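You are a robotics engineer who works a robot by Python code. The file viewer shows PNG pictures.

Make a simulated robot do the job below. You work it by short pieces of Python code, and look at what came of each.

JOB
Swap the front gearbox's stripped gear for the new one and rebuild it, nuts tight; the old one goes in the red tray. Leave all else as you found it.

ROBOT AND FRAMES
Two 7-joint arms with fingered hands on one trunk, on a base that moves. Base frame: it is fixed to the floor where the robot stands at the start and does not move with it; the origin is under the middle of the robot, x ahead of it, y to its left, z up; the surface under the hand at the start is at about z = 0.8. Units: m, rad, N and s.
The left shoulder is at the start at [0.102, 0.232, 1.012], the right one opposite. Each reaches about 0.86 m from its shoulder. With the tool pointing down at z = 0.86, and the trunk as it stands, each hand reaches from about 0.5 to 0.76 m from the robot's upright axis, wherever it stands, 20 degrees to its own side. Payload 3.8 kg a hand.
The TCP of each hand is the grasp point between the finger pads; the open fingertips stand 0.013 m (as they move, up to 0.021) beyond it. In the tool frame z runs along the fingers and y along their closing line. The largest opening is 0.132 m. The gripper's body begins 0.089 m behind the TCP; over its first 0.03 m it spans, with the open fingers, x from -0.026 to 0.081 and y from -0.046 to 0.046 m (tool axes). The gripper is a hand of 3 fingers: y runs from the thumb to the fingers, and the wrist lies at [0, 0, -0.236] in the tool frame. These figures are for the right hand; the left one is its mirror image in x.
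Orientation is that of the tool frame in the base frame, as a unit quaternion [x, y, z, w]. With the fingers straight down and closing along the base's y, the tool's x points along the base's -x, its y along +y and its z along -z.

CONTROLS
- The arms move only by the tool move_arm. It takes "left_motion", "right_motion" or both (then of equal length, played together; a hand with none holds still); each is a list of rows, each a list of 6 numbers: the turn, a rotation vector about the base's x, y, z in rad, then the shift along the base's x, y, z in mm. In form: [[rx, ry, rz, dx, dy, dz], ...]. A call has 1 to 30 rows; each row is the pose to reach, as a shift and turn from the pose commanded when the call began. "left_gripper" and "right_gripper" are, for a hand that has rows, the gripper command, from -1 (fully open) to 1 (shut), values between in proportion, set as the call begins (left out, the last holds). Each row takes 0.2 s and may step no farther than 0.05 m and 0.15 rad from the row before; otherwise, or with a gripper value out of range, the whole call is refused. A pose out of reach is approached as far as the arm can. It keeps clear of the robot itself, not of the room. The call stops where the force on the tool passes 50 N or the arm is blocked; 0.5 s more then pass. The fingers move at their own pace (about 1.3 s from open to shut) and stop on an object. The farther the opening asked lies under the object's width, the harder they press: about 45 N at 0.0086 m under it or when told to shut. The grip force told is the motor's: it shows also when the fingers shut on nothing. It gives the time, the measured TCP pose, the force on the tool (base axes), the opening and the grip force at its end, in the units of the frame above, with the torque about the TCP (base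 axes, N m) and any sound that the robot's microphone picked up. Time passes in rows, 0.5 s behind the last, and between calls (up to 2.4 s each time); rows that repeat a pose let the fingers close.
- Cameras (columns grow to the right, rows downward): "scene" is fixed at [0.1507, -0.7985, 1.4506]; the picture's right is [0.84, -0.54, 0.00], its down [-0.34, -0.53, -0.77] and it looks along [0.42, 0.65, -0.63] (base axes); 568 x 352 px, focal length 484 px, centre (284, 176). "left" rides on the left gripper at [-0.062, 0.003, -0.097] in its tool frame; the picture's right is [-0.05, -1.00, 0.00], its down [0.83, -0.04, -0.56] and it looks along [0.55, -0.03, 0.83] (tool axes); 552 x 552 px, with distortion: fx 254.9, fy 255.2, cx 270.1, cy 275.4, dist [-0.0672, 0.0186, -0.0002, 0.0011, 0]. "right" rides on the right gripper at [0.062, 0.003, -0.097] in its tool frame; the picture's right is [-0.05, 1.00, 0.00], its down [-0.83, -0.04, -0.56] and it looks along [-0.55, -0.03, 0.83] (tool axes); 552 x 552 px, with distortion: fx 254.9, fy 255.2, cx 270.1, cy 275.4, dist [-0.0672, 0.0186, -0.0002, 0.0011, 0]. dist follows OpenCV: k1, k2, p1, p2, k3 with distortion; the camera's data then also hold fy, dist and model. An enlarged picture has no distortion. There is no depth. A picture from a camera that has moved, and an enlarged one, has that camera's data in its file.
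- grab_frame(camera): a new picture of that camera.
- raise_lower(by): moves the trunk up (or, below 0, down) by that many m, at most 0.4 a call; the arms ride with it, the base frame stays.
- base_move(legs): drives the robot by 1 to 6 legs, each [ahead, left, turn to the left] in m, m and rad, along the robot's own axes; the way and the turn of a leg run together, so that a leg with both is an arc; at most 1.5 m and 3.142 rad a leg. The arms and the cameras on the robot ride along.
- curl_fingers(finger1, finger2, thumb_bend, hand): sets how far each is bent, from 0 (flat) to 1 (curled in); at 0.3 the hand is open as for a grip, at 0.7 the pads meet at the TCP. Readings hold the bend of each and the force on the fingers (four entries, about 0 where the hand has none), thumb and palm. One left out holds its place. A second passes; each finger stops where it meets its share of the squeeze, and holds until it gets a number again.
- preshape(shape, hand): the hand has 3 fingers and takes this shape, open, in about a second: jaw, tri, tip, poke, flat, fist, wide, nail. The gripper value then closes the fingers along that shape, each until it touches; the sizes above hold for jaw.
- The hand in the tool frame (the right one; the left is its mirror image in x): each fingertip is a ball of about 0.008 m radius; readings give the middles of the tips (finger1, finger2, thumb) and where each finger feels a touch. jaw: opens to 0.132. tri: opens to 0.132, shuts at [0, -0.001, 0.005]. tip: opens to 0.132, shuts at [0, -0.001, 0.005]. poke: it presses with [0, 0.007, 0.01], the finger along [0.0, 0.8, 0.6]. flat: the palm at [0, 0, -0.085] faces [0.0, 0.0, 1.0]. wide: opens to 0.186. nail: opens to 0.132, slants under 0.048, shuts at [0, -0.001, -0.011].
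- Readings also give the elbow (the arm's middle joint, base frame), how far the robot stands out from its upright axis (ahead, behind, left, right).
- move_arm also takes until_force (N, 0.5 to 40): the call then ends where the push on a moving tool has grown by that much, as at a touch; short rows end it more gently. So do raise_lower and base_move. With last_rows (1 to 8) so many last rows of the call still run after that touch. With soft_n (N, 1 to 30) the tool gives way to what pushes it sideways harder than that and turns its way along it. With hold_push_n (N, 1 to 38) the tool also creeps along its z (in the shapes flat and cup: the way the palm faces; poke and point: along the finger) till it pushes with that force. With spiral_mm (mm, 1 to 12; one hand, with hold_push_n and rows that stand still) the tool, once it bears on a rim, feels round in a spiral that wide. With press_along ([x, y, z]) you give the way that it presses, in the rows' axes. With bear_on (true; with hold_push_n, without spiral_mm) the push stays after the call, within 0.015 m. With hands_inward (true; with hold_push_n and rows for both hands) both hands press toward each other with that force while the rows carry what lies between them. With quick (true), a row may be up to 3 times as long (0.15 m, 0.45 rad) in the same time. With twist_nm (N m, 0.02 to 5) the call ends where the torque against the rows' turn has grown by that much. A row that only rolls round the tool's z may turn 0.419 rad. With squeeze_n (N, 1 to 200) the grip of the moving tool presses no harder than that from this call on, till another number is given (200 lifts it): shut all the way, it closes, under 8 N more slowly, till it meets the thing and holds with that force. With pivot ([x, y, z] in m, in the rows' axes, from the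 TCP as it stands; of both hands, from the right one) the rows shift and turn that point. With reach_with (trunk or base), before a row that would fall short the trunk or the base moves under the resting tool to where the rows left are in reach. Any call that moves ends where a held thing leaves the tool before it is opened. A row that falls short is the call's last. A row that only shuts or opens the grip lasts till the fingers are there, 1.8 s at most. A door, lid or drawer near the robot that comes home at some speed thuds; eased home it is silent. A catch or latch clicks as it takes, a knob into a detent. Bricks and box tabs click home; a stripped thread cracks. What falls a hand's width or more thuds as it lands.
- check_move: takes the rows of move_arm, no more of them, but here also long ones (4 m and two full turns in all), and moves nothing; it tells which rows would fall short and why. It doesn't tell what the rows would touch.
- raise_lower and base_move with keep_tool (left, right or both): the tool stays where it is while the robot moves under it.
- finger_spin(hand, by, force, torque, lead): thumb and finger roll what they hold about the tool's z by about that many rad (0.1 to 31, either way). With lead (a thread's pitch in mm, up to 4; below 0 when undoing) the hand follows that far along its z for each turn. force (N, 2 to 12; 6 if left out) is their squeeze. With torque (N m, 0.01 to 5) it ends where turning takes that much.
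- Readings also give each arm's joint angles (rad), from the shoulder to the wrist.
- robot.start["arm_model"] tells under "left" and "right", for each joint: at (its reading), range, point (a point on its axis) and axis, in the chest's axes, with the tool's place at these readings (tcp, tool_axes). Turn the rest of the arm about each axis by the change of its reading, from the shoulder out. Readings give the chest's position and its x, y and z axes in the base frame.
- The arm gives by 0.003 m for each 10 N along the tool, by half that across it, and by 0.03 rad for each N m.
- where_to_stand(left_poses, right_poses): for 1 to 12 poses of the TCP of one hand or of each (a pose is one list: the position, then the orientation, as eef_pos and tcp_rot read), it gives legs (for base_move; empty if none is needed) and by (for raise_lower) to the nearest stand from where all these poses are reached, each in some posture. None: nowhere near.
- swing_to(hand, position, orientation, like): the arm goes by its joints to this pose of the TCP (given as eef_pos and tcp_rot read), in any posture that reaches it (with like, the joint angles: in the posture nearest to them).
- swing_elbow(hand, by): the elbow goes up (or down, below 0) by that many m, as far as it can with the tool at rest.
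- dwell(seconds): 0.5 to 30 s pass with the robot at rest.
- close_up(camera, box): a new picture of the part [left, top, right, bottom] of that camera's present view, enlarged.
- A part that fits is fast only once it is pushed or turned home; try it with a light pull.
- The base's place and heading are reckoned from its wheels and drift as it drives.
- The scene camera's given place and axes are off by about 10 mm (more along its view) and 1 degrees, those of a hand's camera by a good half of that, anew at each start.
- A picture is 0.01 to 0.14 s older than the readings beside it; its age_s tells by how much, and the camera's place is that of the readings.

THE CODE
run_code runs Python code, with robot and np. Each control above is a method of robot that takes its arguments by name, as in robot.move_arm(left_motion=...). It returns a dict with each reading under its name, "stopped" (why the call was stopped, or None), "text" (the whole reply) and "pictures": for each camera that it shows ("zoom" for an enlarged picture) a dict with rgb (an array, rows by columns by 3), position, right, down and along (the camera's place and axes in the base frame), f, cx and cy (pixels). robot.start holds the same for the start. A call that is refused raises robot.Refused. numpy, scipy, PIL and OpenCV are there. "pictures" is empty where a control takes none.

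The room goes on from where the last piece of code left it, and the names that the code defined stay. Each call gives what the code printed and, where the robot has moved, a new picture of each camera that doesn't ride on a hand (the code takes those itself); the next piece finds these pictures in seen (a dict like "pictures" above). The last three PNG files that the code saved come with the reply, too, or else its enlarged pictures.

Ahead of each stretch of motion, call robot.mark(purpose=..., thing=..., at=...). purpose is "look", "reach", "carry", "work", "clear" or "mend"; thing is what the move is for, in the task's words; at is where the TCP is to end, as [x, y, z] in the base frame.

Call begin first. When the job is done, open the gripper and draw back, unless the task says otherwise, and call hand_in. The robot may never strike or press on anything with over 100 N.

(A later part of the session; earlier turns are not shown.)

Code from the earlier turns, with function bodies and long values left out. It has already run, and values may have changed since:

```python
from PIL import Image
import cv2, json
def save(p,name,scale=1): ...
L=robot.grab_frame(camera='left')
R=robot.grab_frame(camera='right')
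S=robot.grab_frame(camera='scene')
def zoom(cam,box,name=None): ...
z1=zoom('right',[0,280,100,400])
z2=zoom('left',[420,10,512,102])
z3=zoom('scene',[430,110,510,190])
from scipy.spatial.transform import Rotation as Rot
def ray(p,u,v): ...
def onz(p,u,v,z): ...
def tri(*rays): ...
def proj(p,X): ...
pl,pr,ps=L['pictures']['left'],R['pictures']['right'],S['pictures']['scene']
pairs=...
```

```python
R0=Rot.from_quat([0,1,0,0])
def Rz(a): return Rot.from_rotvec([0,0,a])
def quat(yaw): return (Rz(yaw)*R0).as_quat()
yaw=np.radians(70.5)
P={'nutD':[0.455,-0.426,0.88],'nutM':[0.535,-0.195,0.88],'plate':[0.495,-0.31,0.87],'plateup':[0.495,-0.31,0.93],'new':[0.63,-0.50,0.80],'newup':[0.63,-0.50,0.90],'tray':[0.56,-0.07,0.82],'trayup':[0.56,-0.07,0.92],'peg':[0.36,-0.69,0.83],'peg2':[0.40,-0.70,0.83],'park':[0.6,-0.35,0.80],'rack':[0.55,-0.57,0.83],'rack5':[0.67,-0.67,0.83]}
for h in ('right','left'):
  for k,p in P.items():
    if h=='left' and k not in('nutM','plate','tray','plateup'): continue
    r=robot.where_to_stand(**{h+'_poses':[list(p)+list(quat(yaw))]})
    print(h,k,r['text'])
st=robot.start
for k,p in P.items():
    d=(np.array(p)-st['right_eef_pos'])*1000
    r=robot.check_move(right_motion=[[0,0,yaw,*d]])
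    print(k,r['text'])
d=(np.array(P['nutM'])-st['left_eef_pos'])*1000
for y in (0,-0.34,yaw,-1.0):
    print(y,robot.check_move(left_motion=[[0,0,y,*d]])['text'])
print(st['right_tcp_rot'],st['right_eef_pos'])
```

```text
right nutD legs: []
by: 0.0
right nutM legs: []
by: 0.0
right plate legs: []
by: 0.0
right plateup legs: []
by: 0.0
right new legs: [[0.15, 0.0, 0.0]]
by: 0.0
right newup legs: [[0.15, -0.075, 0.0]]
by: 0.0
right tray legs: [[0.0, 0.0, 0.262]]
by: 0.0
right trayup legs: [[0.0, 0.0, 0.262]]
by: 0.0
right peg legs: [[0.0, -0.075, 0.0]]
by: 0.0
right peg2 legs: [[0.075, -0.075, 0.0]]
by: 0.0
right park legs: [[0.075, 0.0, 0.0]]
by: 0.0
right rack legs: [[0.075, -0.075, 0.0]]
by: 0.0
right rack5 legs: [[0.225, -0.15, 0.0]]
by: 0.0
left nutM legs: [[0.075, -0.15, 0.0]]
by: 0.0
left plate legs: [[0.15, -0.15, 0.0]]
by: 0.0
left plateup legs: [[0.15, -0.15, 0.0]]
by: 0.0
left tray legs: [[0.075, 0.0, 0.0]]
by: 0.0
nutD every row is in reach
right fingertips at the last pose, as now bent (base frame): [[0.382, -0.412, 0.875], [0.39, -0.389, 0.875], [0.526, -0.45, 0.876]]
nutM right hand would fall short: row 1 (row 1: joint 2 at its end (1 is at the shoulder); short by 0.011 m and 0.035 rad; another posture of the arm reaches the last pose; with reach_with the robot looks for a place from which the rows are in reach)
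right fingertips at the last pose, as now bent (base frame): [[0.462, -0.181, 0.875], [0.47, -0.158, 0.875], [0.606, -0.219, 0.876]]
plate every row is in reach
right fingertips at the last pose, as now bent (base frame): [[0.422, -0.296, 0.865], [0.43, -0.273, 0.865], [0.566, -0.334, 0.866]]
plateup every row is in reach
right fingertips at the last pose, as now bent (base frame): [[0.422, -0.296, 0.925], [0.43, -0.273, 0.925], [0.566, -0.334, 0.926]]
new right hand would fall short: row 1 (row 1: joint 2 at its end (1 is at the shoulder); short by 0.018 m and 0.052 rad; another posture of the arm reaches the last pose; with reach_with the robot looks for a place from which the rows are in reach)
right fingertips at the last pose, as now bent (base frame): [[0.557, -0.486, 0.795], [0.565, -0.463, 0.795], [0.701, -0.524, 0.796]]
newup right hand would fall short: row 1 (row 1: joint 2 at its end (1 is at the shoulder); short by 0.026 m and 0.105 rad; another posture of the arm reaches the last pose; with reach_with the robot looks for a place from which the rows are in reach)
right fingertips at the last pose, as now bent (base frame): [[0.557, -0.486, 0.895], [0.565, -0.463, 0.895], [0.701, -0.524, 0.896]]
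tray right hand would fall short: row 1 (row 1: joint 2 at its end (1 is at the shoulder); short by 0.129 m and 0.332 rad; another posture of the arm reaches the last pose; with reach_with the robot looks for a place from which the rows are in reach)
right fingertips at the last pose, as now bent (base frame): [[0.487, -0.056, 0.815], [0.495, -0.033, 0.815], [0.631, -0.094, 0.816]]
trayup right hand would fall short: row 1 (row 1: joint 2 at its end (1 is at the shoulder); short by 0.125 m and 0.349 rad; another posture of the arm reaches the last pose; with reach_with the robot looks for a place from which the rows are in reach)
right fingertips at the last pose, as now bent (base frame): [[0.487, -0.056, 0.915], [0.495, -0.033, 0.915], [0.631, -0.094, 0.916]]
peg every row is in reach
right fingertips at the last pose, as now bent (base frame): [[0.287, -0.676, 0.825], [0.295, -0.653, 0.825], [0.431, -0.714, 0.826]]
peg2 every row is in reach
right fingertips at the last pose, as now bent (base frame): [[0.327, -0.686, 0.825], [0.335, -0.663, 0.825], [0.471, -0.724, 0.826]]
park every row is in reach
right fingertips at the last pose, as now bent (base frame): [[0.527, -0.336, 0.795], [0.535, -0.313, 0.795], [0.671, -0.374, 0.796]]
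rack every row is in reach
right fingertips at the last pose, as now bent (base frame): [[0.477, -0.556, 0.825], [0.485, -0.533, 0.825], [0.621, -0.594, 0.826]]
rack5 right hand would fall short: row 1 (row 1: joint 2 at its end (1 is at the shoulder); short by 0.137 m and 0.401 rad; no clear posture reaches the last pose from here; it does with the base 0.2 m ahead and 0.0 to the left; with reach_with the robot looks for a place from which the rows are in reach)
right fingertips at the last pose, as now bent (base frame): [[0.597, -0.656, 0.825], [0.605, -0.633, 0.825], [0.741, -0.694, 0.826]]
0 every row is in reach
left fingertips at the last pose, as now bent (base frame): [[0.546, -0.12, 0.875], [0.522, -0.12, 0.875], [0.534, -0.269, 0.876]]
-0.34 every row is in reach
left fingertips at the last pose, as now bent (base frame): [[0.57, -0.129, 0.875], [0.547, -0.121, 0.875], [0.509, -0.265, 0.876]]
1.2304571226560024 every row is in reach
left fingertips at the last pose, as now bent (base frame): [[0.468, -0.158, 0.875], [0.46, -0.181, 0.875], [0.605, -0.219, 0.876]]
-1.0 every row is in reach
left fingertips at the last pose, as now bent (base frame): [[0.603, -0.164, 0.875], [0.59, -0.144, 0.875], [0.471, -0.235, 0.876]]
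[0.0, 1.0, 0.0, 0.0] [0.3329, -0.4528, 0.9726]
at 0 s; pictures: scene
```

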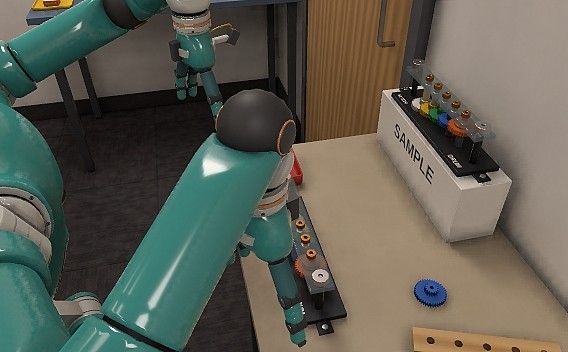

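```python
from scipy.optimize import least_squares
AM=robot.start['arm_model']
CH_p=np.array(st['chest position']); CH_R=np.array(st['chest axes']).T
def fk(h,q,chp=None,chR=None,full=False):
    m=AM[h]; chp=CH_p if chp is None else chp; chR=CH_R if chR is None else chR
    Rm=np.eye(3); t=np.zeros(3); pts=[]
    for i in range(7):
        a=np.array(m['axis'][i]);a=a/np.linalg.norm(a); p=np.array(m['point'][i])
        pts.append(chp+chR@(Rm@p+t))
        Ri=Rot.from_rotvec(a*(q[i]-m['at'][i])).as_matrix()
        t=t+Rm@(p-Ri@p); Rm=Rm@Ri
    pos=chp+chR@(Rm@np.array(m['tcp'])+t); Rt=chR@Rm@np.array(m['tool_axes']).T
    return (pos,Rt,pts) if full else (pos,Rt)
print(fk('right',st['right_joint angles'],full=True))
def ik(h,p,Rt,q0,w=0.002,chp=None,chR=None):
    rg=np.array(AM[h]['range']); mid=rg.mean(1); hw=(rg[:,1]-rg[:,0])/2
    def f(q):
        pos,Rq=fk(h,q,chp,chR)
        return np.r_[(pos-p),0.2*Rot.from_matrix(Rq@Rt.T).as_rotvec(),w*((q-mid)/hw)**3]
    s=least_squares(f,np.clip(q0,rg[:,0]+1e-3,rg[:,1]-1e-3),bounds=(rg[:,0],rg[:,1]))
    pos,Rq,pts=fk(h,s.x,chp,chR,full=True)
    return s.x,np.linalg.norm(pos-p),np.min(np.minimum(s.x-rg[:,0],rg[:,1]-s.x)),pts[3]
Rt=(Rz(yaw)*R0).as_matrix()
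for q0 in ([2.2,1.0,-1.2,1.4,-1.2,1.9,0.8],[2.2,1.0,1.2,1.4,1.2,1.9,0.0],st['right_joint angles']):
    print('seed',q0)
    for k,p in {**P,'hover':[0.455,-0.426,0.95]}.items():
        q,e,mg,el=ik('right',np.array(p),Rt,np.array(q0))
        print(f'{k:8s}',np.round(q,2),round(e,4),round(mg,2),np.round(el,2))
```

```text
(array([ 0.3316, -0.4513,  0.9724]), array([[-1.0001,  0.0013, -0.0004],
       [ 0.0013,  1.    , -0.001 ],
       [ 0.0004, -0.0009, -1.0001]]), [array([ 0.0708, -0.173 ,  0.9909]), array([ 0.0632, -0.2411,  0.9994]), array([ 0.0629, -0.3363,  1.0164]), array([ 0.0873, -0.5557,  1.0716]), array([ 0.1716, -0.5401,  1.1226]), array([ 0.3317, -0.451 ,  1.2087]), array([ 0.3317, -0.451 ,  1.1537])])
seed [2.2, 1.0, -1.2, 1.4, -1.2, 1.9, 0.8]
nutD     [ 1.77  1.87 -1.03  1.86 -1.28  1.65  0.82] 0.0 0.36 [ 0.18 -0.54  1.09]
nutM     [ 2.3   1.25 -1.48  1.73 -1.28  1.59  1.31] 0.0 0.42 [ 0.34 -0.42  1.1 ]
plate    [ 2.15  1.59 -1.37  1.88 -1.31  1.61  1.13] 0.0 0.4 [ 0.27 -0.5   1.09]
plateup  [ 2.3   1.57 -1.37  1.81 -1.23  1.74  1.11] 0.0 0.27 [ 0.27 -0.49  1.11]
new      [ 2.02  1.31 -1.53  0.81 -1.33  1.52  0.28] 0.0 0.49 [ 0.33 -0.45  1.04]
newup    [ 2.25  1.27 -1.61  0.66 -1.33  1.71  0.21] 0.0 0.3 [ 0.34 -0.43  1.09]
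tray     [ 2.27  0.88 -1.53  1.53 -1.34  1.47  1.46] 0.0 0.54 [ 0.4  -0.32  1.08]
trayup   [ 2.45  0.89 -1.52  1.43 -1.2   1.62  1.4 ] 0.0 0.39 [ 0.39 -0.31  1.13]
peg      [ 1.12  2.16 -1.1   1.3  -0.93  1.29 -0.17] 0.0 0.4 [ 0.12 -0.53  1.13]
peg2     [ 0.61  2.05 -0.55  1.07 -0.94  1.37 -0.18] 0.0 0.52 [ 0.16 -0.53  1.11]
park     [ 2.07  1.36 -1.49  1.4  -1.38  1.48  0.82] 0.0 0.53 [ 0.32 -0.46  1.06]
rack     [ 1.97  1.62 -1.44  1.07 -1.34  1.56  0.24] 0.0 0.45 [ 0.26 -0.51  1.06]
rack5    [ 2.    1.2  -1.5   0.19 -1.37  1.4  -0.22] 0.0407 0.16 [ 0.36 -0.43  1.03]
hover    [ 2.07  1.84 -1.12  1.76 -1.25  1.85  0.82] 0.0 0.15 [ 0.19 -0.53  1.09]
seed [2.2, 1.0, 1.2, 1.4, 1.2, 1.9, 0.0]
nutD     [ 2.48  0.13  1.78  1.86  1.28  1.59 -1.13] 0.0 0.41 [ 0.4  -0.13  1.1 ]
nutM     [ 2.67 -0.33  2.    1.72  1.33  1.62 -0.48] 0.0 0.07 [0.31 0.   1.09]
plate    [ 2.55 -0.16  1.87  1.88  1.33  1.61 -0.84] 0.0 0.24 [ 0.35 -0.05  1.09]
plateup  [ 2.62 -0.12  1.79  1.81  1.23  1.71 -0.81] 0.0 0.28 [ 0.35 -0.05  1.12]
new      [ 2.16  0.55  1.85  0.81  1.5   1.59 -0.55] 0.0 0.42 [ 0.42 -0.29  1.03]
newup    [ 2.33  0.66  1.83  0.65  1.36  1.72 -0.47] 0.0 0.29 [ 0.41 -0.31  1.09]
tray     [ 2.79 -0.4   2.4   1.51  1.27  1.39 -0.08] 0.0 0.0 [0.28 0.02 1.1 ]
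trayup   [ 2.79 -0.4   2.1   1.42  1.3   1.7  -0.07] 0.0 0.0 [0.28 0.02 1.11]
peg      [ 2.28  0.93  1.86  1.3   1.3   1.49 -1.37] 0.0 0.52 [ 0.37 -0.39  1.08]
peg2     [ 2.24  0.97  1.89  1.11  1.31  1.52 -1.22] 0.0 0.48 [ 0.37 -0.4   1.07]
park     [ 2.32  0.06  1.89  1.4   1.47  1.55 -0.62] 0.0 0.46 [ 0.4  -0.12  1.04]
rack     [ 2.25  0.63  1.87  1.06  1.38  1.57 -0.85] 0.0 0.43 [ 0.41 -0.3   1.06]
rack5    [ 2.02  1.02  1.6   0.19  1.83  1.44 -0.41] 0.0407 0.16 [ 0.36 -0.43  1.03]
hover    [ 2.59  0.17  1.69  1.76  1.16  1.69 -1.08] 0.0 0.32 [ 0.38 -0.14  1.14]
seed [-0.572, 1.691, 1.686, 1.939, -1.171, 2.011, 2.079]
nutD     [ 0.36  2.1   0.23  1.77 -1.1   1.46  0.73] 0.0 0.46 [ 0.17 -0.51  1.14]
nutM     [-0.77  2.57  1.56  1.56 -1.24  1.55  1.21] 0.003 0.0 [ 0.32 -0.41  1.11]
plate    [-0.32  2.32  0.93  1.73 -1.08  1.38  0.98] 0.0 0.25 [ 0.24 -0.47  1.15]
plateup  [-0.2   2.34  0.94  1.64 -1.01  1.53  0.95] 0.0 0.23 [ 0.24 -0.46  1.16]
new      [-1.1   2.57  1.56  0.59 -1.29  1.49  0.2 ] 0.0069 0.0 [ 0.32 -0.43  1.04]
newup    [-0.9   2.57  1.56  0.52 -1.36  1.67  0.17] 0.0104 0.0 [ 0.32 -0.42  1.08]
tray     [-0.88  2.57  1.57  1.78 -1.36  1.14  1.41] 0.0541 0.0 [ 0.32 -0.42  1.09]
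trayup   [-0.67  2.57  1.57  1.69 -1.2   1.3   1.37] 0.0512 0.0 [ 0.31 -0.41  1.13]
peg      [-0.44  1.67  1.01  1.22 -1.44  1.63 -0.01] 0.0 0.38 [ 0.09 -0.56  1.04]
peg2     [-0.2   1.84  0.62  1.02 -1.29  1.56 -0.09] 0.0 0.45 [ 0.14 -0.55  1.06]
park     [-0.74  2.56  1.07  1.17 -1.05  1.31  0.66] 0.0 0.01 [ 0.32 -0.42  1.1 ]
rack     [-0.65  2.37  0.7   0.83 -0.81  1.38  0.05] 0.0 0.19 [ 0.27 -0.47  1.1 ]
rack5    [-1.13  2.57  1.5   0.21 -1.24  1.29 -0.17] 0.0534 0.0 [ 0.32 -0.43  1.03]
hover    [ 0.45  2.18  0.25  1.66 -1.    1.6   0.68] 0.0 0.38 [ 0.17 -0.5   1.16]
at 0 s; pictures: none, as the robot has not moved
```

```python
from scipy.ndimage import map_coordinates, gaussian_filter
from scipy.optimize import minimize
def projN(p,X):
    q=np.atleast_2d(X)-p['position']; w=q@p['along']; x=q@p['right']/w; y=q@p['down']/w
    if 'dist' in p and p['dist'] is not None:
        k1,k2,p1,p2,k3=p['dist']; r2=x*x+y*y; c=1+k1*r2+k2*r2*r2+k3*r2**3
        x,y=x*c+2*p1*x*y+p2*(r2+2*x*x), y*c+p1*(r2+2*y*y)+2*p2*x*y
    return np.c_[p['f']*x+p['cx'],p.get('fy',p['f'])*y+p['cy']]
def topview(p,c,half,n=400,ax=None):
    # rectified view of plane z=c[2]; image right = ax[0], image up = ax[1]
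    ex,ey=(np.array([0,-1.,0]),np.array([1.,0,0])) if ax is None else ax
    g=(np.arange(n)-(n-1)/2)*2*half/n
    U,V=np.meshgrid(g,g); X=np.array(c)+U[...,None]*ex-V[...,None]*ey
    uv=projN(p,X.reshape(-1,3)).reshape(n,n,2).astype(np.float32)
    return cv2.remap(p['rgb'],uv[...,0],uv[...,1],cv2.INTER_CUBIC)
def zoom_at(cam,u,v,w=92):
    W,H=(568,352) if cam=='scene' else (552,552)
    h=w*H/W
    l=min(max(u-w/2,0),W-w); t=min(max(v-h/2,0),H-h)
    return zoom(cam,[float(l),float(t),float(l+w),float(t+h)])
def fitcirc(p,c,r,search=0.002,rtol=0.15,angs=None,sig=1.0,sign=0):
    # horizontal circle near c (plane z=c[2]) with the strongest edge
    im=np.stack([gaussian_filter(p['rgb'][...,k].astype(float),sig) for k in range(3)],-1)
    a=np.linspace(0,2*np.pi,72,endpoint=False) if angs is None else angs
    D=np.c_[np.cos(a),np.sin(a),0*a]
    px=np.linalg.norm(np.array(c)-p['position'])/p['f']; e=1.2*px
    def samp(X):
        uv=projN(p,X); return np.stack([map_coordinates(im[...,k],[uv[:,1],uv[:,0]],order=1,mode='nearest') for k in range(3)],-1)
    def sc(x):
        cc=np.array([x[0],x[1],c[2]]); d=samp(cc+D*(x[2]+e))-samp(cc+D*(x[2]-e))
        g=np.linalg.norm(d,axis=1) if sign==0 else np.maximum(sign*d.sum(1),0)
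        return -np.mean(np.sqrt(g+1))
    best=[]
    st_=max(search/6,1.0*px)
    for dx in np.arange(-search,search+1e-9,st_):
        for dy in np.arange(-search,search+1e-9,st_):
            for rr in np.linspace(r*(1-rtol),r*(1+rtol),5):
                x=[c[0]+dx,c[1]+dy,rr]; best.append((sc(x),x))
    best.sort(key=lambda t:t[0]); out=[]
    for s,x in best[:4]:
        x=np.array(x); m=minimize(lambda y:sc(x+y*1e-3),np.zeros(3),method='Nelder-Mead',options=dict(initial_simplex=np.r_[np.zeros((1,3)),0.3*np.eye(3)],xatol=0.005,fatol=1e-4))
        out.append((m.fun,x+m.x*1e-3))
    s,x=min(out,key=lambda t:t[0])
    return np.array([x[0],x[1],c[2]]),x[2],-s
def showfit(p,c,r,half=None,n=260):
    half=half or max(r*1.8,0.008); im=topview(p,c,half,n).copy()
    cv2.circle(im,(int((n-1)/2*16),int((n-1)/2*16)),int(r/half*n/2*16),(0,255,0),1,cv2.LINE_AA,4)
    cv2.drawMarker(im,(n//2,n//2),(255,0,0),cv2.MARKER_CROSS,8,1)
    return im
def sheet(ims,name,cols=5):
    h=max(i.shape[0] for i in ims); w=max(i.shape[1] for i in ims); rows=-(-len(ims)//cols)
    o=np.zeros((rows*h,min(cols,len(ims))*w,3),np.uint8)
    for k,i in enumerate(ims): o[(k//cols)*h:(k//cols)*h+i.shape[0],(k%cols)*w:(k%cols)*w+i.shape[1]]=i
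    Image.fromarray(o).save(name)
Z0={}
feat0={'right':{'nutD':(612,646,0.882,0.003),'b5':(704,657,0.88,0.007),'b4':(762,670,0.88,0.007),'new':(505,743,0.815,0.003),'scrD':(543,540,0.80,0.004),'h1':(400,684,0.815,0.005),'h3':(353,737,0.815,0.005)},
'left':{'nutM':(932,100,0.882,0.003),'b1':(1030,180,0.88,0.007),'b2':(1092,226,0.88,0.007),'scrM':(752,96,0.80,0.004)},
'scene':{'nutD':(641,551,0.882,0.003),'b5':(623,507,0.88,0.007),'b4':(611,475,0.88,0.007),'b3':(600,446,0.88,0.007),'new':(863,574,0.815,0.003),'scrD':(650,654,0.80,0.004),'h1':(862,681,0.815,0.005),'h3':(975,694,0.815,0.005)}}
base0={'right':pr,'left':pl,'scene':ps}
OBS=[]; ims=[]
for cam,F in feat0.items():
    for k,(u,v,z,r) in F.items():
        p=zoom_at(cam,u/2,v/2); Z0[cam,k]=p
        c,rr,s=fitcirc(p,onz(base0[cam],u/2,v/2,z),r)
        print(cam,k,c,round(rr*1000,2),round(s,1)); im=showfit(p,c,rr); cv2.putText(im,cam+' '+k,(3,14),0,0.5,(255,255,0),1); ims.append(im)
        OBS.append(dict(cam=cam,k=k,p=p,c=c,r=rr,view=0))
sheet(ims,'a.png')
q0=np.array(st['right_joint angles'])
for tgt in ([0.42,-0.45,0.97],[0.44,-0.44,0.96]):
    q1,e,mg,el=ik('right',np.array(tgt),Rt,np.array([2.07,1.84,-1.12,1.76,-1.25,1.85,0.82])); print(q1,e,mg)
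    for s in np.linspace(0,1,9):
        pos,Rq=fk('right',q0+(q1-q0)*s); print(pos,Rq[:,2])
```

```text
right nutD [ 0.4568 -0.4223  0.882 ] 3.42 9.5
right b5 [ 0.4708 -0.373   0.88  ] 8.11 7.8
right b4 [ 0.483  -0.3394  0.88  ] 8.16 7.8
right new [ 0.6291 -0.4986  0.815 ] 3.21 8.6
right scrD [ 0.4435 -0.4563  0.8   ] 4.89 10.7
right h1 [ 0.5546 -0.5681  0.815 ] 5.87 9.5
right h3 [ 0.6161 -0.6211  0.815 ] 5.86 9.6
left nutM [ 0.5398 -0.1916  0.882 ] 3.55 11.6
left b1 [ 0.5213 -0.2397  0.88  ] 8.14 8.2
left b2 [ 0.5091 -0.2737  0.88  ] 8.01 6.9
left scrM [ 0.5521 -0.1562  0.8   ] 4.83 12.3
scene nutD [ 0.4446 -0.4377  0.882 ] 3.55 10.6
scene b5 [ 0.4595 -0.3922  0.88  ] 7.38 8.4
scene b4 [ 0.4709 -0.36    0.88  ] 7.38 8.1
scene b3 [ 0.4823 -0.3278  0.88  ] 7.36 8.0
scene new [ 0.6169 -0.5115  0.815 ] 3.24 9.8
scene scrD [ 0.4349 -0.4699  0.8   ] 4.57 10.7
scene h1 [ 0.545  -0.5792  0.815 ] 5.8 10.1
scene h3 [ 0.6063 -0.6307  0.815 ] 5.81 9.9
[ 0.9029  2.2072 -0.1724  1.7231 -0.9777  1.6471  0.6153] 6.9008073303352965e-06 0.35846538897008084
[ 0.3316 -0.4513  0.9724] [-0.0004 -0.001  -1.0001]
[ 0.3529 -0.4299  0.957 ] [-0.0304  0.0431 -0.9987]
[ 0.3713 -0.4114  0.9467] [-0.0578  0.0626 -0.9964]
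[ 0.3869 -0.3982  0.9409] [-0.0778  0.0629 -0.995 ]
[ 0.3998 -0.3921  0.9394] [-0.0873  0.0506 -0.995 ]
[ 0.4103 -0.3942  0.9419] [-0.0845  0.0326 -0.9959]
[ 0.4178 -0.4048  0.9483] [-0.069   0.015  -0.9976]
[ 0.4215 -0.4237  0.9581] [-0.0407  0.003  -0.9992]
[ 0.42 -0.45  0.97] [ 0.0001  0.     -1.0001]
[ 1.9508  1.8831 -0.9817  1.7594 -1.2331  1.8845  0.7847] 1.50183859801813e-05 0.12260643236070679
[ 0.3316 -0.4513  0.9724] [-0.0004 -0.001  -1.0001]
[ 0.3499 -0.4417  0.9546] [-0.0116  0.0417 -0.9991]
[ 0.3693 -0.4311  0.9427] [-0.0226  0.0617 -0.9979]
[ 0.3882 -0.422   0.9367] [-0.0301  0.0624 -0.9976]
[ 0.4053 -0.4166  0.9361] [-0.0322  0.0496 -0.9983]
[ 0.4195 -0.4159  0.9398] [-0.0286  0.0303 -0.9992]
[ 0.4302 -0.4202  0.9464] [-0.0208  0.0118 -0.9998]
[ 0.437  -0.4287  0.9538] [-0.0105  0.0002 -1.    ]
[ 0.44 -0.44  0.96] [ 0.0001  0.     -1.0001]
at 0 s; pictures: a.png
```

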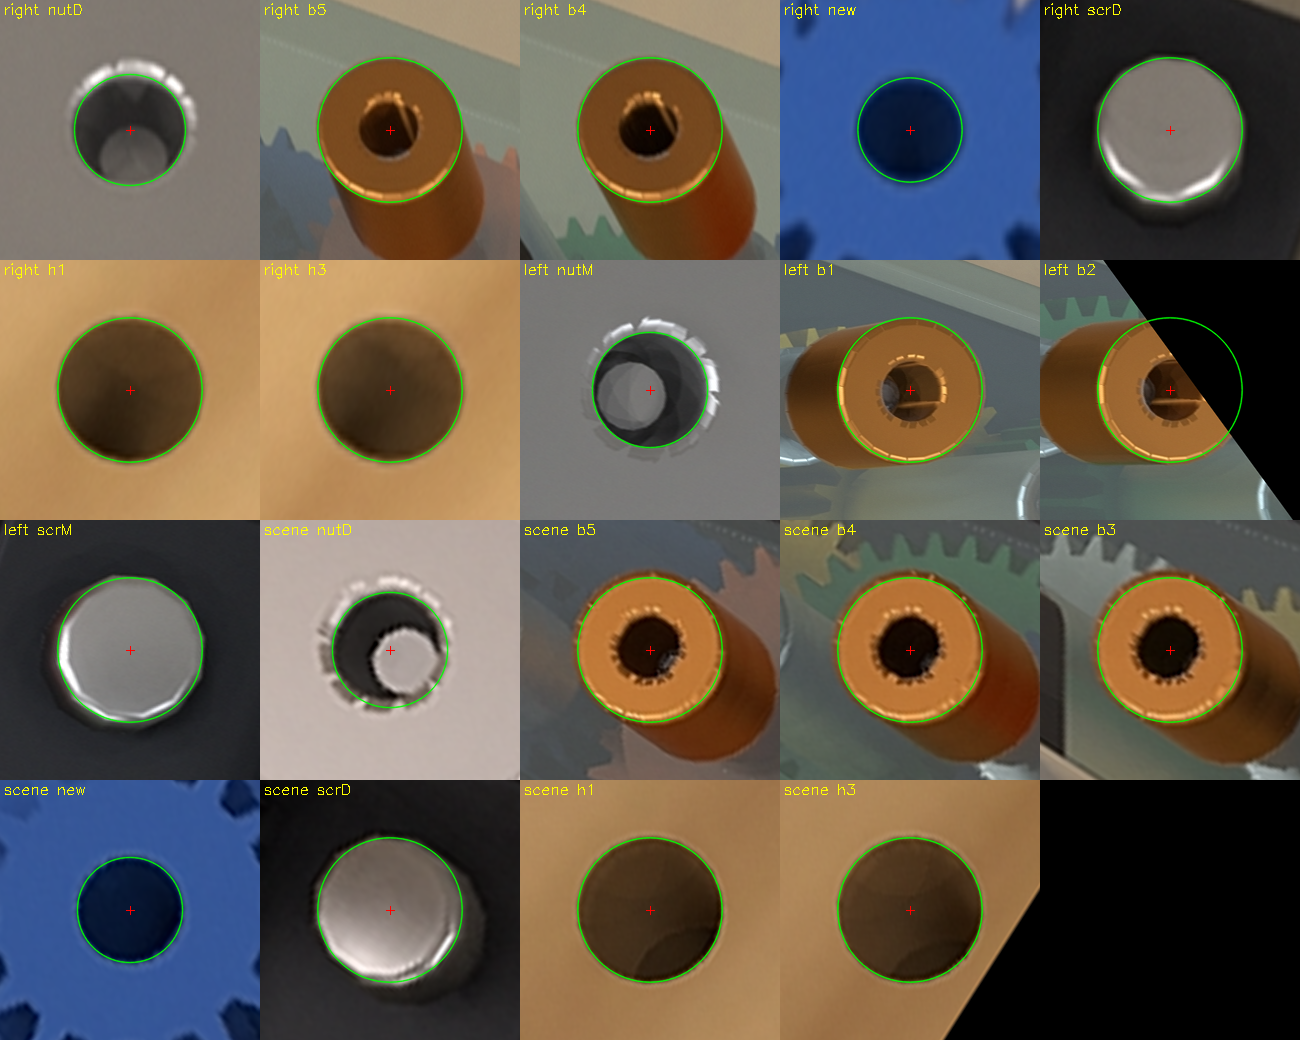

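```python
LOG=[]
def rep(r,h='right',extra=()):
    global last
    last=r; LOG.append({k:v for k,v in r.items() if k!='pictures'})
    print('t',r.get('time'),'stopped:',r['stopped'])
    for hh in ([h] if isinstance(h,str) else h):
        Rm=Rot.from_quat(r[hh+'_tcp_rot']); e=(Rm*R0.inv()).as_euler('ZYX',degrees=True)
        print(hh,'pos',r[hh+'_eef_pos'],'ypr',np.round(e,2),'F',r[hh+'_wrist_force'],'M',r[hh+'_moment'],'open',r[hh+'_opening'],'grip',r[hh+'_gripper_force'],'ff',r[hh+'_finger forces'])
        for k in extra: print('  ',k,r.get(hh+'_'+k))
    known=('left_','right_','time:','trunk travel','robot x','stands out','chest ')
    for line in r['text'].split('\n'):
        if not line.startswith(known): print('  >',line)
    return r
tgt=[0.44,-0.445,0.965]
robot.mark(purpose='reach',thing='nut at the DRUM end',at=tgt)
r=rep(robot.swing_to(hand='right',position=tgt,orientation=list(quat(yaw)),like=[1.95,1.88,-0.98,1.76,-1.23,1.9,0.78]),('right','left'),('joint angles',))
print(r['chest position'],r['chest axes'])
pr=robot.grab_frame(camera='right')['pictures']['right']; save(pr,'r.png',2); print(pr['position'])
```

```text
t 5.2 stopped: None
right pos [0.44, -0.4451, 0.9651] ypr [70.46  0.16 -0.03] F [-0.5, -0.4, -1.1] M [-0.01, -0.03, 0.02] open 0.1317 grip 0.1 ff [0.0, 0.0, 0.0, 0.1, 0.0, 0.0]
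   joint angles [1.745, 1.876, -0.761, 1.738, -1.237, 1.908, 0.778]
left pos [0.4357, -0.0651, 1.0047] ypr [ 0.11 -0.    0.11] F [0.4, 0.0, 0.1] M [0.02, 0.04, 0.02] open 0.1321 grip 0.0 ff [0.1, 0.0, 0.0, 0.0, 0.1, 0.1]
   joint angles [2.405, 0.532, -0.99, 1.468, -1.295, 1.967, 0.003]
[0.0542, 0.0006, 1.0035] [[0.8445, 0.0, -0.5356], [0.0, 1.0, 0.0001], [0.5356, -0.0001, 0.8445]]
[ 0.415  -0.5019  1.0637]
at 5 s; pictures: scene, r.png
```

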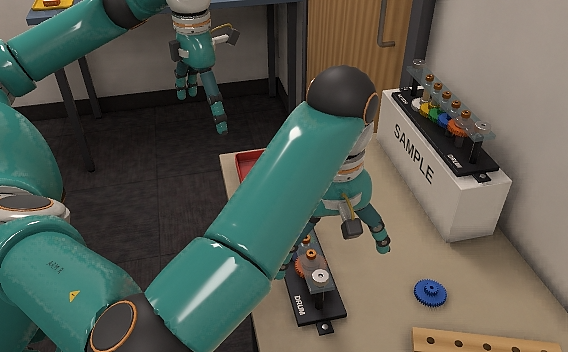

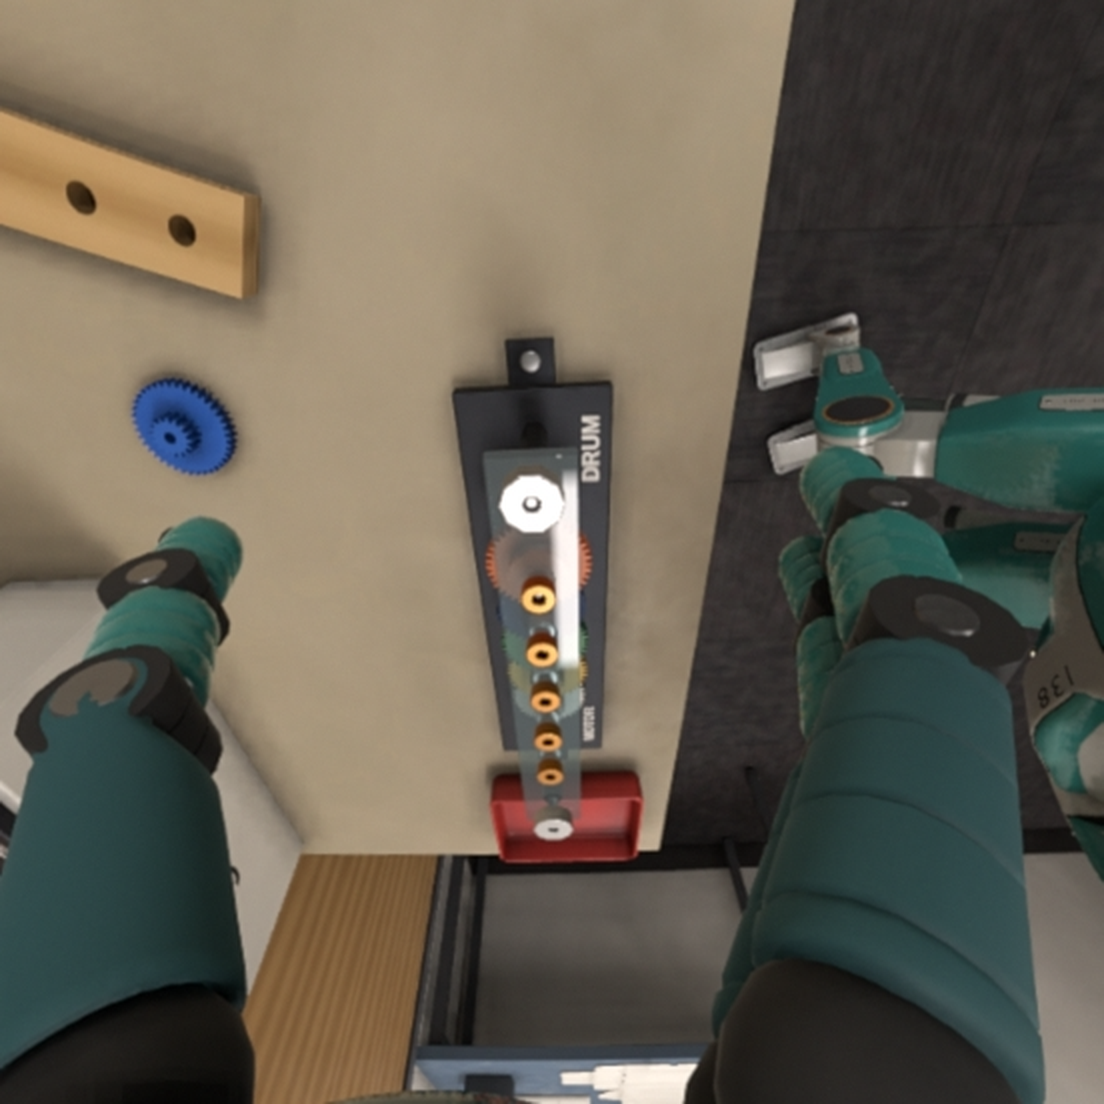

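```python
def measure(cam,F,view,base,name='a.png'):
    ims=[];out=[]
    for k,(u,v,z,r_) in F.items():
        p=zoom_at(cam,u/2,v/2)
        c,rr,s=fitcirc(p,onz(base,u/2,v/2,z),r_)
        print(cam,k,c,round(rr*1000,2),round(s,1)); im=showfit(p,c,rr); cv2.putText(im,cam+' '+k,(3,14),0,0.5,(255,255,0),1); ims.append(im)
        out.append(dict(cam=cam,k=k,p=p,c=c,r=rr,view=view))
    sheet(ims,name); return out
o1=measure('right',{'nutD':(532,503,0.89,0.0033),'b5':(539,599,0.888,0.0077),'b4':(542,654,0.888,0.0077),'b3':(545,701,0.888,0.0077),'b2':(548,741,0.888,0.0077),'b1':(550,776,0.888,0.0077),'nutM':(554,829,0.89,0.0033),'new':(170,437,0.815,0.0032),'scrD':(531,361,0.80,0.0048),'h1':(182,230,0.815,0.0058),'h2':(81,197,0.815,0.0058)},1,pr)
z=zoom('right',[215,205,315,305]); save(z,'z1.png',2)
```

```text
right nutD [ 0.4542 -0.4164  0.89  ] 3.68 10.6
right b5 [ 0.471  -0.3705  0.888 ] 7.15 10.5
right b4 [ 0.4826 -0.3384  0.888 ] 7.17 9.8
right b3 [ 0.4941 -0.3065  0.888 ] 7.19 9.0
right b2 [ 0.5057 -0.2745  0.888 ] 7.25 8.5
right b1 [ 0.5174 -0.2421  0.888 ] 7.59 7.9
right nutM [ 0.5374 -0.188   0.89  ] 3.24 11.1
right new [ 0.6318 -0.4908  0.815 ] 3.27 9.9
right scrD [ 0.4436 -0.4475  0.8   ] 4.8 10.5
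right h1 [ 0.5573 -0.5605  0.815 ] 5.96 10.5
right h2 [ 0.5883 -0.5872  0.815 ] 5.95 11.0
at 5 s; pictures: a.png, z1.png
```

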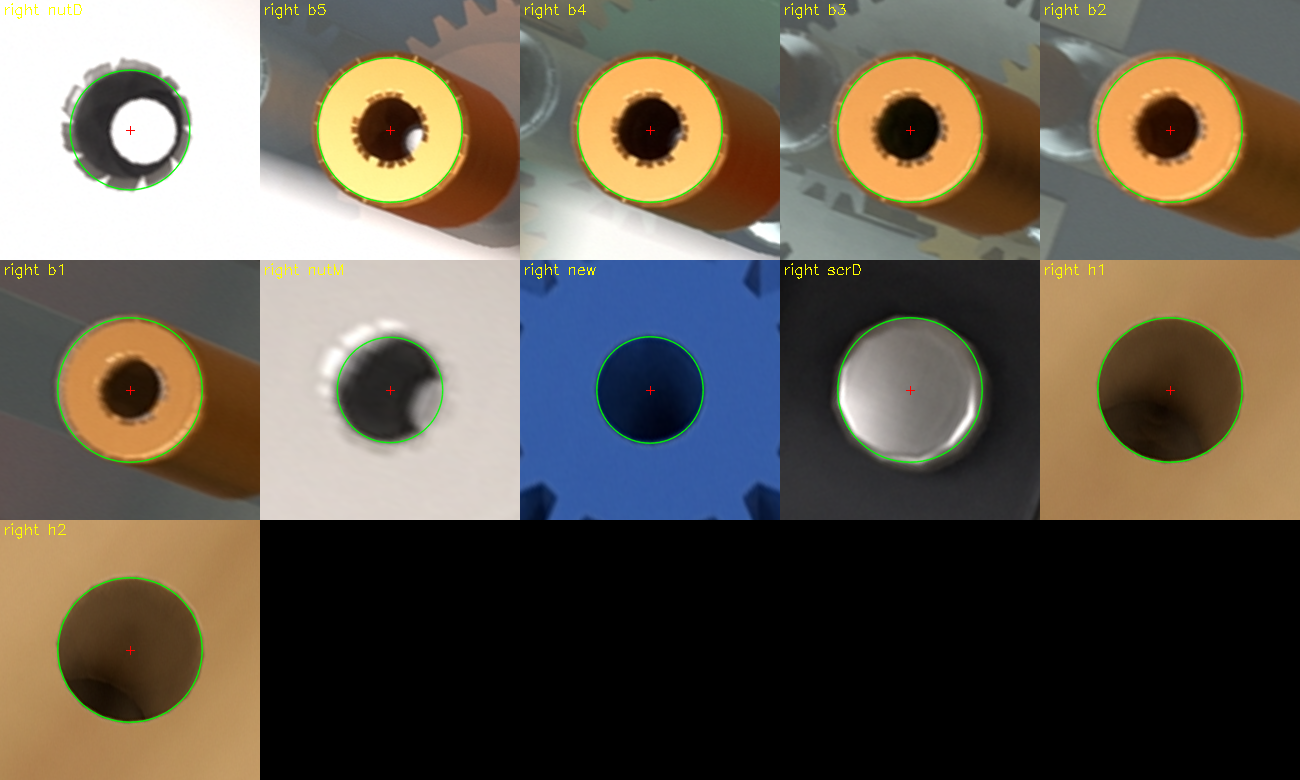

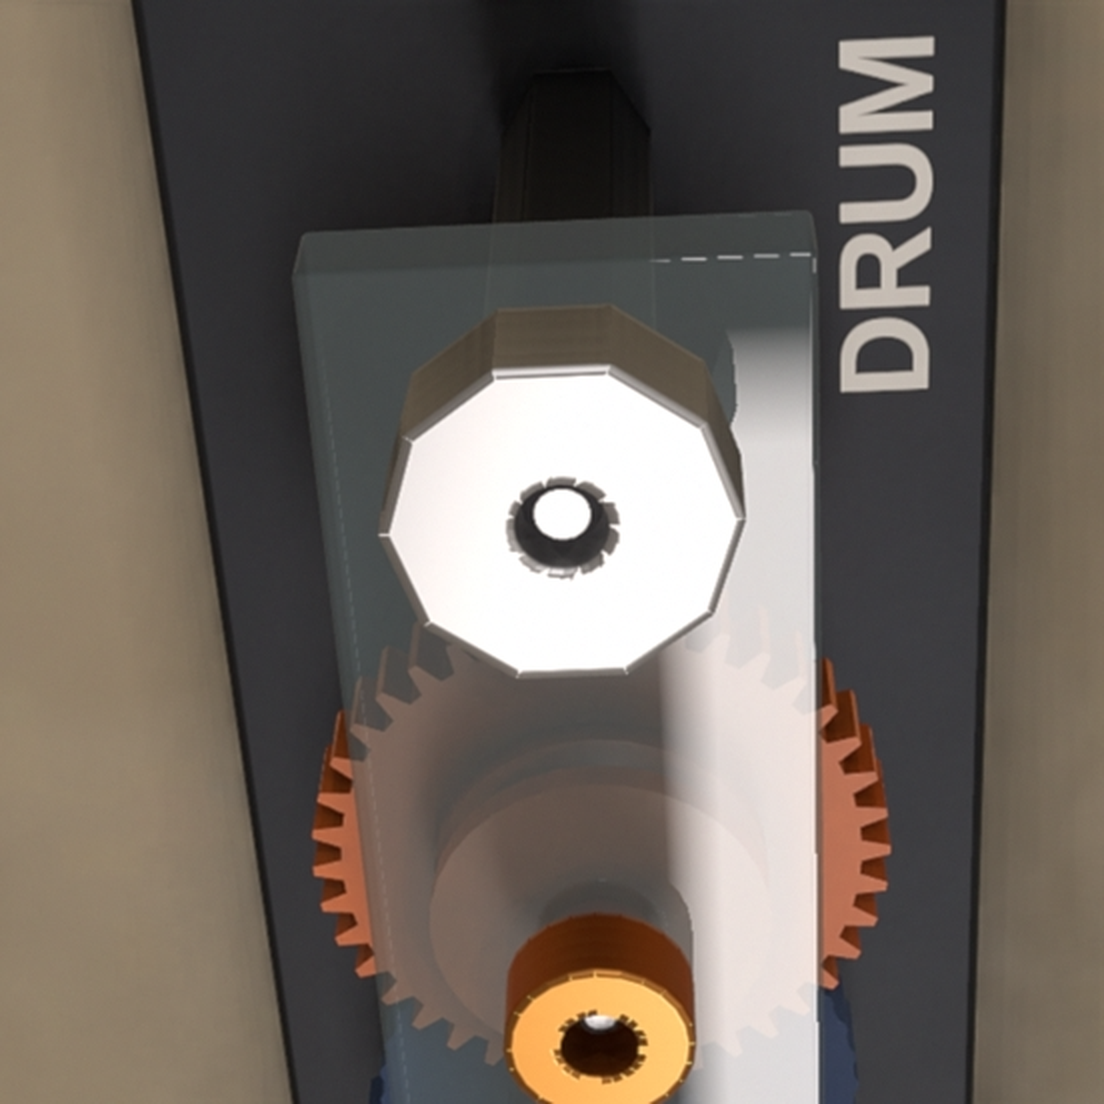

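```python
def fitpoly(p,c,r,N=10,search=0.001,sig=1.0):
    im=np.stack([gaussian_filter(p['rgb'][...,k].astype(float),sig) for k in range(3)],-1)
    px=np.linalg.norm(np.array(c)-p['position'])/p['f']; e=1.2*px
    def samp(X):
        uv=projN(p,X); return np.stack([map_coordinates(im[...,k],[uv[:,1],uv[:,0]],order=1,mode='nearest') for k in range(3)],-1)
    ks=np.repeat(np.arange(N),7); ss=np.tile(np.linspace(-0.8,0.8,7),N)*np.tan(np.pi/N)
    def sc(x):
        a=x[3]+ks*2*np.pi/N; D=np.c_[np.cos(a),np.sin(a),0*a]; T=np.c_[-np.sin(a),np.cos(a),0*a]
        B=np.array([x[0],x[1],c[2]])+(D+T*ss[:,None])*x[2]
        return -np.mean(np.sqrt(np.linalg.norm(samp(B+D*e)-samp(B-D*e),axis=1)+1))
    best=[(sc(x),x) for x in ([c[0]+dx,c[1]+dy,rr,ph] for dx in np.linspace(-search,search,5) for dy in np.linspace(-search,search,5) for rr in r*np.linspace(0.92,1.08,9) for ph in np.arange(8)*2*np.pi/N/8)]
    best.sort(key=lambda t:t[0]); out=[]; S_=np.array([1e-3,1e-3,1e-3,0.1])
    for s,x in best[:5]:
        x=np.array(x); m=minimize(lambda y:sc(x+y*S_),np.zeros(4),method='Nelder-Mead',options=dict(initial_simplex=np.r_[np.zeros((1,4)),0.3*np.eye(4)],xatol=0.005,fatol=1e-4))
        out.append((m.fun,x+m.x*S_))
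    s,x=min(out,key=lambda t:t[0]); return np.array([x[0],x[1],c[2]]),x[2],x[3]%(2*np.pi/N),-s
OBS+=o1; ims=[]
for o in OBS:
    if o['k'].startswith('nut'):
        c,rr,ph,s=fitpoly(o['p'],o['c'],0.0135); print(o['cam'],o['k'],o['c'],c,rr,np.degrees(ph),s); o['c']=c;o['r']=rr; ims.append(showfit(o['p'],c,rr,0.018))
sheet(ims,'a.png')
def camR(p): return np.c_[p['right'],p['down'],p['along']]
CAL={c:np.zeros(6) for c in ('right','left','scene')}
def corr(p,cam,cal=None):
    x=(CAL if cal is None else cal)[cam]; Rc=camR(p); U,_,Vt=np.linalg.svd(Rc); Rc=U@Vt
    q=dict(p); Rn=Rc@Rot.from_rotvec(x[3:]).as_matrix()
    q['position']=p['position']+Rc@x[:3]; q['right'],q['down'],q['along']=Rn.T; return q
for o in OBS: o['uv']=projN(o['p'],o['c'])[0]
def BA(obs,extra=None,verbose=True,pose_sd=(0.0003,0.0007)):
    global CAL,PT
    names=sorted({o['k'] for o in obs}); views=sorted({(o['cam'],o['view']) for o in obs if o['cam']!='scene'})
    X0=np.array([np.mean([o['c'] for o in obs if o['k']==n],0) for n in names]); cams=['right','left','scene']
    def unpack(x):
        return {c:x[6*i:6*i+6] for i,c in enumerate(cams)},dict(zip(names,x[18:18+3*len(names)].reshape(-1,3))),dict(zip(views,x[18+3*len(names):].reshape(-1,6)))
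    def res(x,ret=False):
        cal,pt,vw=unpack(x); r=[]; e=[]
        for o in obs:
            q=corr(o['p'],o['cam'],{o['cam']:cal[o['cam']]+vw.get((o['cam'],o['view']),0)}); d=np.linalg.norm(pt[o['k']]-q['position'])
            ee=(projN(q,pt[o['k']])[0]-o['uv'])/q['f']*d; e.append(ee); r+=list(ee/o.get('sd',0.00015))
        for c in cams:
            s=(0.01,0.017) if c=='scene' else (0.005,0.009)
            r+=list(cal[c][:3]/s[0])+list(cal[c][3:]/s[1])
        for v in vw.values(): r+=list(v[:3]/pose_sd[0])+list(v[3:]/pose_sd[1])
        for grp in (['b1','b2','b3','b4','b5'],['nutD','nutM'],['h1','h2','h3'],['scrD','scrM'],['studD','studM'],['s1','s2','s3','s4','s5']):
            zs=[pt[g][2] for g in grp if g in pt]; r+=[(z-np.mean(zs))/0.0001 for z in zs]
        for i,n in enumerate(names): r+=list((pt[n]-X0[i])/0.05)
        if extra: r+=list(extra(cal,pt))
        return e if ret else np.array(r)
    s=least_squares(res,np.r_[np.concatenate([CAL[c] for c in cams]),X0.ravel(),np.zeros(6*len(views))],x_scale=1e-3,loss='soft_l1',f_scale=2)
    CAL,PT,vw=unpack(s.x); cov=np.linalg.inv(s.jac.T@s.jac); sd=np.sqrt(np.diag(cov))
    if verbose:
        for i,c in enumerate(cams): print(c,np.round(CAL[c][:3]*1000,1),np.round(np.degrees(CAL[c][3:]),2),'sd',np.round(sd[6*i:6*i+3]*1000,1),np.round(np.degrees(sd[6*i+3:6*i+6]),2))
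        for i,n in enumerate(names): print(n,PT[n],'sd',np.round(sd[18+3*i:21+3*i]*1000,1))
        e=np.array(res(s.x,True))*1000; print('rms mm',np.sqrt((e**2).mean()),[(o['cam'],o['view'],o['k'],np.round(ee,2)) for o,ee in zip(obs,e) if np.abs(ee).max()>0.3])
        print({k:(np.round(v[:3]*1000,2),np.round(v[3:]*1000,1)) for k,v in vw.items()})
BA(OBS)
```

```text
right nutD [ 0.4568 -0.4223  0.882 ] [ 0.4567 -0.4223  0.882 ] 0.012867367217915876 33.715488259933 6.923201076300389
left nutM [ 0.5398 -0.1916  0.882 ] [ 0.54   -0.1915  0.882 ] 0.013008453457398926 34.4292099005284 7.700277676005653
scene nutD [ 0.4446 -0.4377  0.882 ] [ 0.4445 -0.4376  0.882 ] 0.011925087441589937 34.91554511530991 9.614595831192684
right nutD [ 0.4542 -0.4164  0.89  ] [ 0.4546 -0.4162  0.89  ] 0.011716437575589506 33.94709022154164 11.8184356986436
right nutM [ 0.5374 -0.188   0.89  ] [ 0.5374 -0.188   0.89  ] 0.012361796878779661 32.73022666111131 10.676000495251495
right [ 6.9 -3.8 -1.2] [-0.17 -0.09 -0.22] sd [1.2 2.6 3.1] [0.08 0.2  0.29]
left [-1.9  4.1  4.7] [-0.27 -0.24  0.12] sd [3.7 3.4 3.7] [0.51 0.38 0.44]
scene [ -4.9 -13.2   0.4] [ 0.48 -0.27  0.51] sd [3.6 3.8 6.9] [0.17 0.3  0.24]
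b1 [ 0.5129 -0.2344  0.8821] sd [1.7 1.8 4.5]
b2 [ 0.5008 -0.2678  0.882 ] sd [1.6 1.5 4.5]
b3 [ 0.4889 -0.3009  0.882 ] sd [1.4 1.1 4.5]
b4 [ 0.477 -0.334  0.882] sd [1.2 0.8 4.5]
b5 [ 0.4651 -0.3672  0.882 ] sd [1.1 0.7 4.5]
h1 [ 0.548  -0.5596  0.819 ] sd [2.2 2.4 5. ]
h2 [ 0.5786 -0.5858  0.819 ] sd [2.6 2.7 5. ]
h3 [ 0.6093 -0.612   0.819 ] sd [3. 3. 5.]
new [ 0.6213 -0.491   0.819 ] sd [2.9 2.  5. ]
nutD [ 0.4475 -0.4163  0.8879] sd [0.9 0.8 4.5]
nutM [ 0.5308 -0.185   0.8879] sd [2.  2.2 4.5]
scrD [ 0.4359 -0.4497  0.8074] sd [0.9 1.  5.1]
scrM [ 0.5424 -0.1512  0.8074] sd [2.4 2.9 5.1]
rms mm 0.034296851281153215 []
{('left', 0): (array([-0.01,  0.01,  0.02]), array([-0., -0.,  0.])), ('right', 0): (array([ 0.03,  0.13, -0.13]), array([-0.1, -0.1,  0.4])), ('right', 1): (array([-0.01, -0.14,  0.13]), array([ 0.1,  0.1, -0.4]))}
at 5 s; pictures: a.png
```

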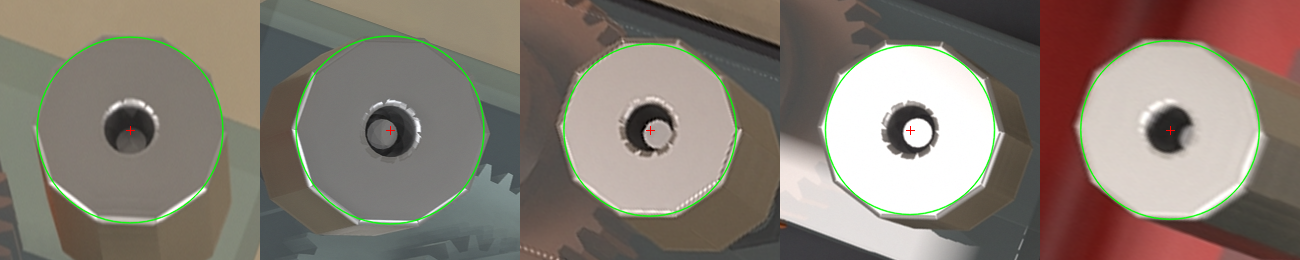

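```python
ax_t=PT['nutM']-PT['nutD']; print('len',np.linalg.norm(ax_t)); ax_t/=np.linalg.norm(ax_t); ax_n=np.array([ax_t[1],-ax_t[0],0]); print(np.degrees(np.arctan2(ax_t[1],ax_t[0])))
zc=corr(z,'right')
def tn(X): d=np.array(X)-PT['nutD']; return np.round([d@ax_t*1000,d@ax_n*1000,X[2]*1000],1)
def zbelow(p,X,u,v):
    o,d=ray(p,u,v); Y,e=tri((o,d),(np.array(X),np.array([0,0,1.]))); return Y[2],e[0]
for a,b in (((495,371),(497,309)),((609,366),(612,304))):
    X=onz(zc,a[0]/2,a[1]/2,PT['nutD'][2]); print(tn(X),zbelow(zc,X,b[0]/2,b[1]/2))
zp=PT['nutD'][2]-0.012
for a,b in (((293,275),(302,233)),((815,253),(810,211))):
    X=onz(zc,a[0]/2,a[1]/2,zp); print('plate',tn(X),zbelow(zc,X,b[0]/2,b[1]/2))
for a,b in (((600,972),(597,912)),):
    X=onz(zc,a[0]/2,a[1]/2,PT['b5'][2]); print('bush',tn(X),zbelow(zc,X,b[0]/2,b[1]/2))
def tips_world(r,h):
    Rm=Rot.from_quat(r[h+'_tcp_rot']); return np.array(r[h+'_eef_pos'])+Rm.apply(np.array(r[h+'_fingertips']))
def drawball(im,p,C,rad,s=1,col=(255,0,0)):
    d=C-p['position']; D=np.linalg.norm(d); d/=D; a=np.cross(d,[0,0,1.]); a/=np.linalg.norm(a); b=np.cross(d,a)
    th=np.linspace(0,2*np.pi,60); X=C-d*rad*rad/D+rad*np.sqrt(1-(rad/D)**2)*(np.outer(np.cos(th),a)+np.outer(np.sin(th),b))
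    cv2.polylines(im,[(((projN(p,X)+0.5)*s-0.5)*16).astype(np.int32)],True,col,1,cv2.LINE_AA,4)
ims=[]
for C in tips_world(last,'right'):
    u,v=proj(corr(pr,'right'),C); p=zoom_at('right',u,v,92); im=p['rgb'].copy()
    drawball(im,corr(p,'right'),C,0.008); drawball(im,p,C,0.008,col=(255,255,0)); ims.append(im)
sheet(ims,'a.png',3)
```

```text
len 0.24588939102132135
70.20597499661729
[-12.1   3.9 887.9] (np.float64(0.8777520730809433), 0.00012098509690760212)
[-12.1  -3.9 887.9] (np.float64(0.8776683415337704), 8.714736980972249e-05)
plate [-14.7  18.7 875.9] (np.float64(0.8683000279524982), 3.9994816963207286e-05)
plate [-14.6 -18.7 875.9] (np.float64(0.8681911906673639), 3.715306627280898e-05)
bush [ 44.7  -0.4 882. ] (np.float64(0.8737963618960117), 0.00015326443879164325)
at 5 s; pictures: a.png
```

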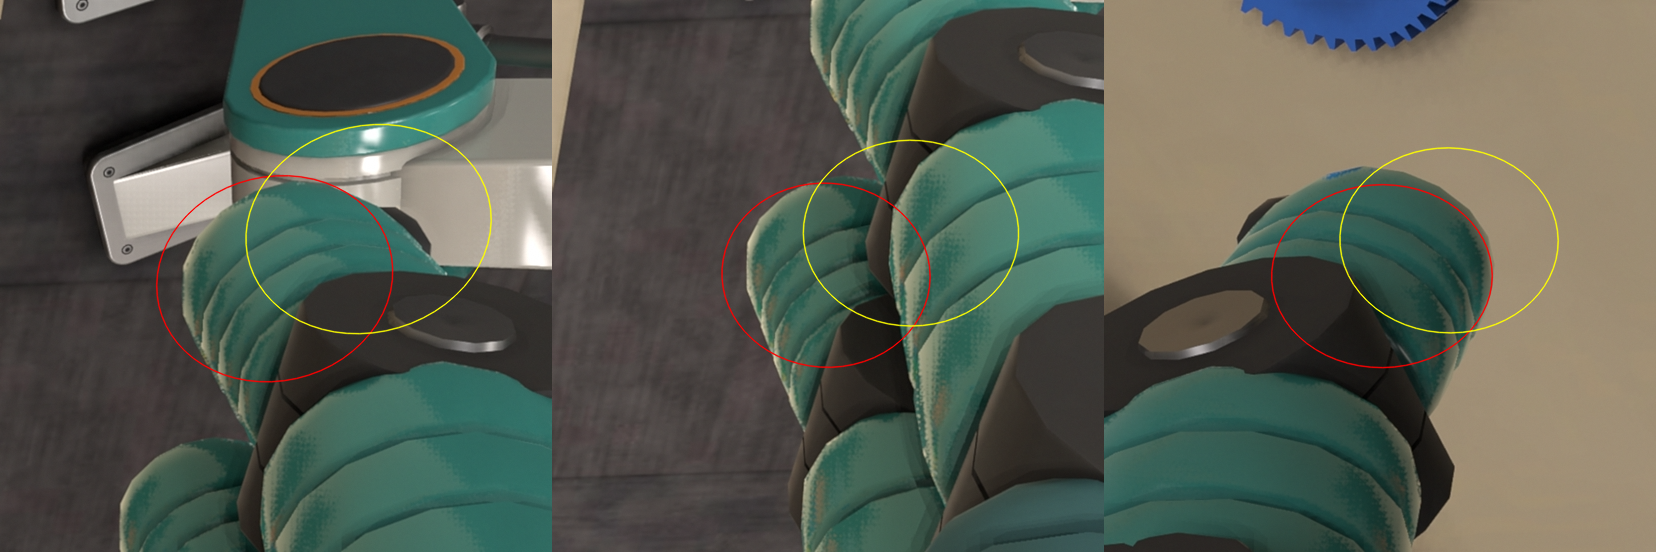

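```python
def drawcirc(im,p,C,rad,s=1,col=(255,0,0)):
    th=np.linspace(0,2*np.pi,60); X=np.array(C)+rad*np.c_[np.cos(th),np.sin(th),0*th]
    cv2.polylines(im,[(((projN(p,X)+0.5)*s-0.5)*16).astype(np.int32)],True,col,1,cv2.LINE_AA,4)
p=Z0['right','nutD']; im=cv2.resize(p['rgb'],None,fx=2,fy=2,interpolation=cv2.INTER_CUBIC)
Image.fromarray(im).save('z1.png')
z2=zoom('scene',[300,255,345,305]); save(z2,'z2.png',2)
z3=zoom('right',[245,365,305,425]); save(z3,'z3.png',2)
```

```text
at 5 s; pictures: z1.png, z2.png, z3.png
```

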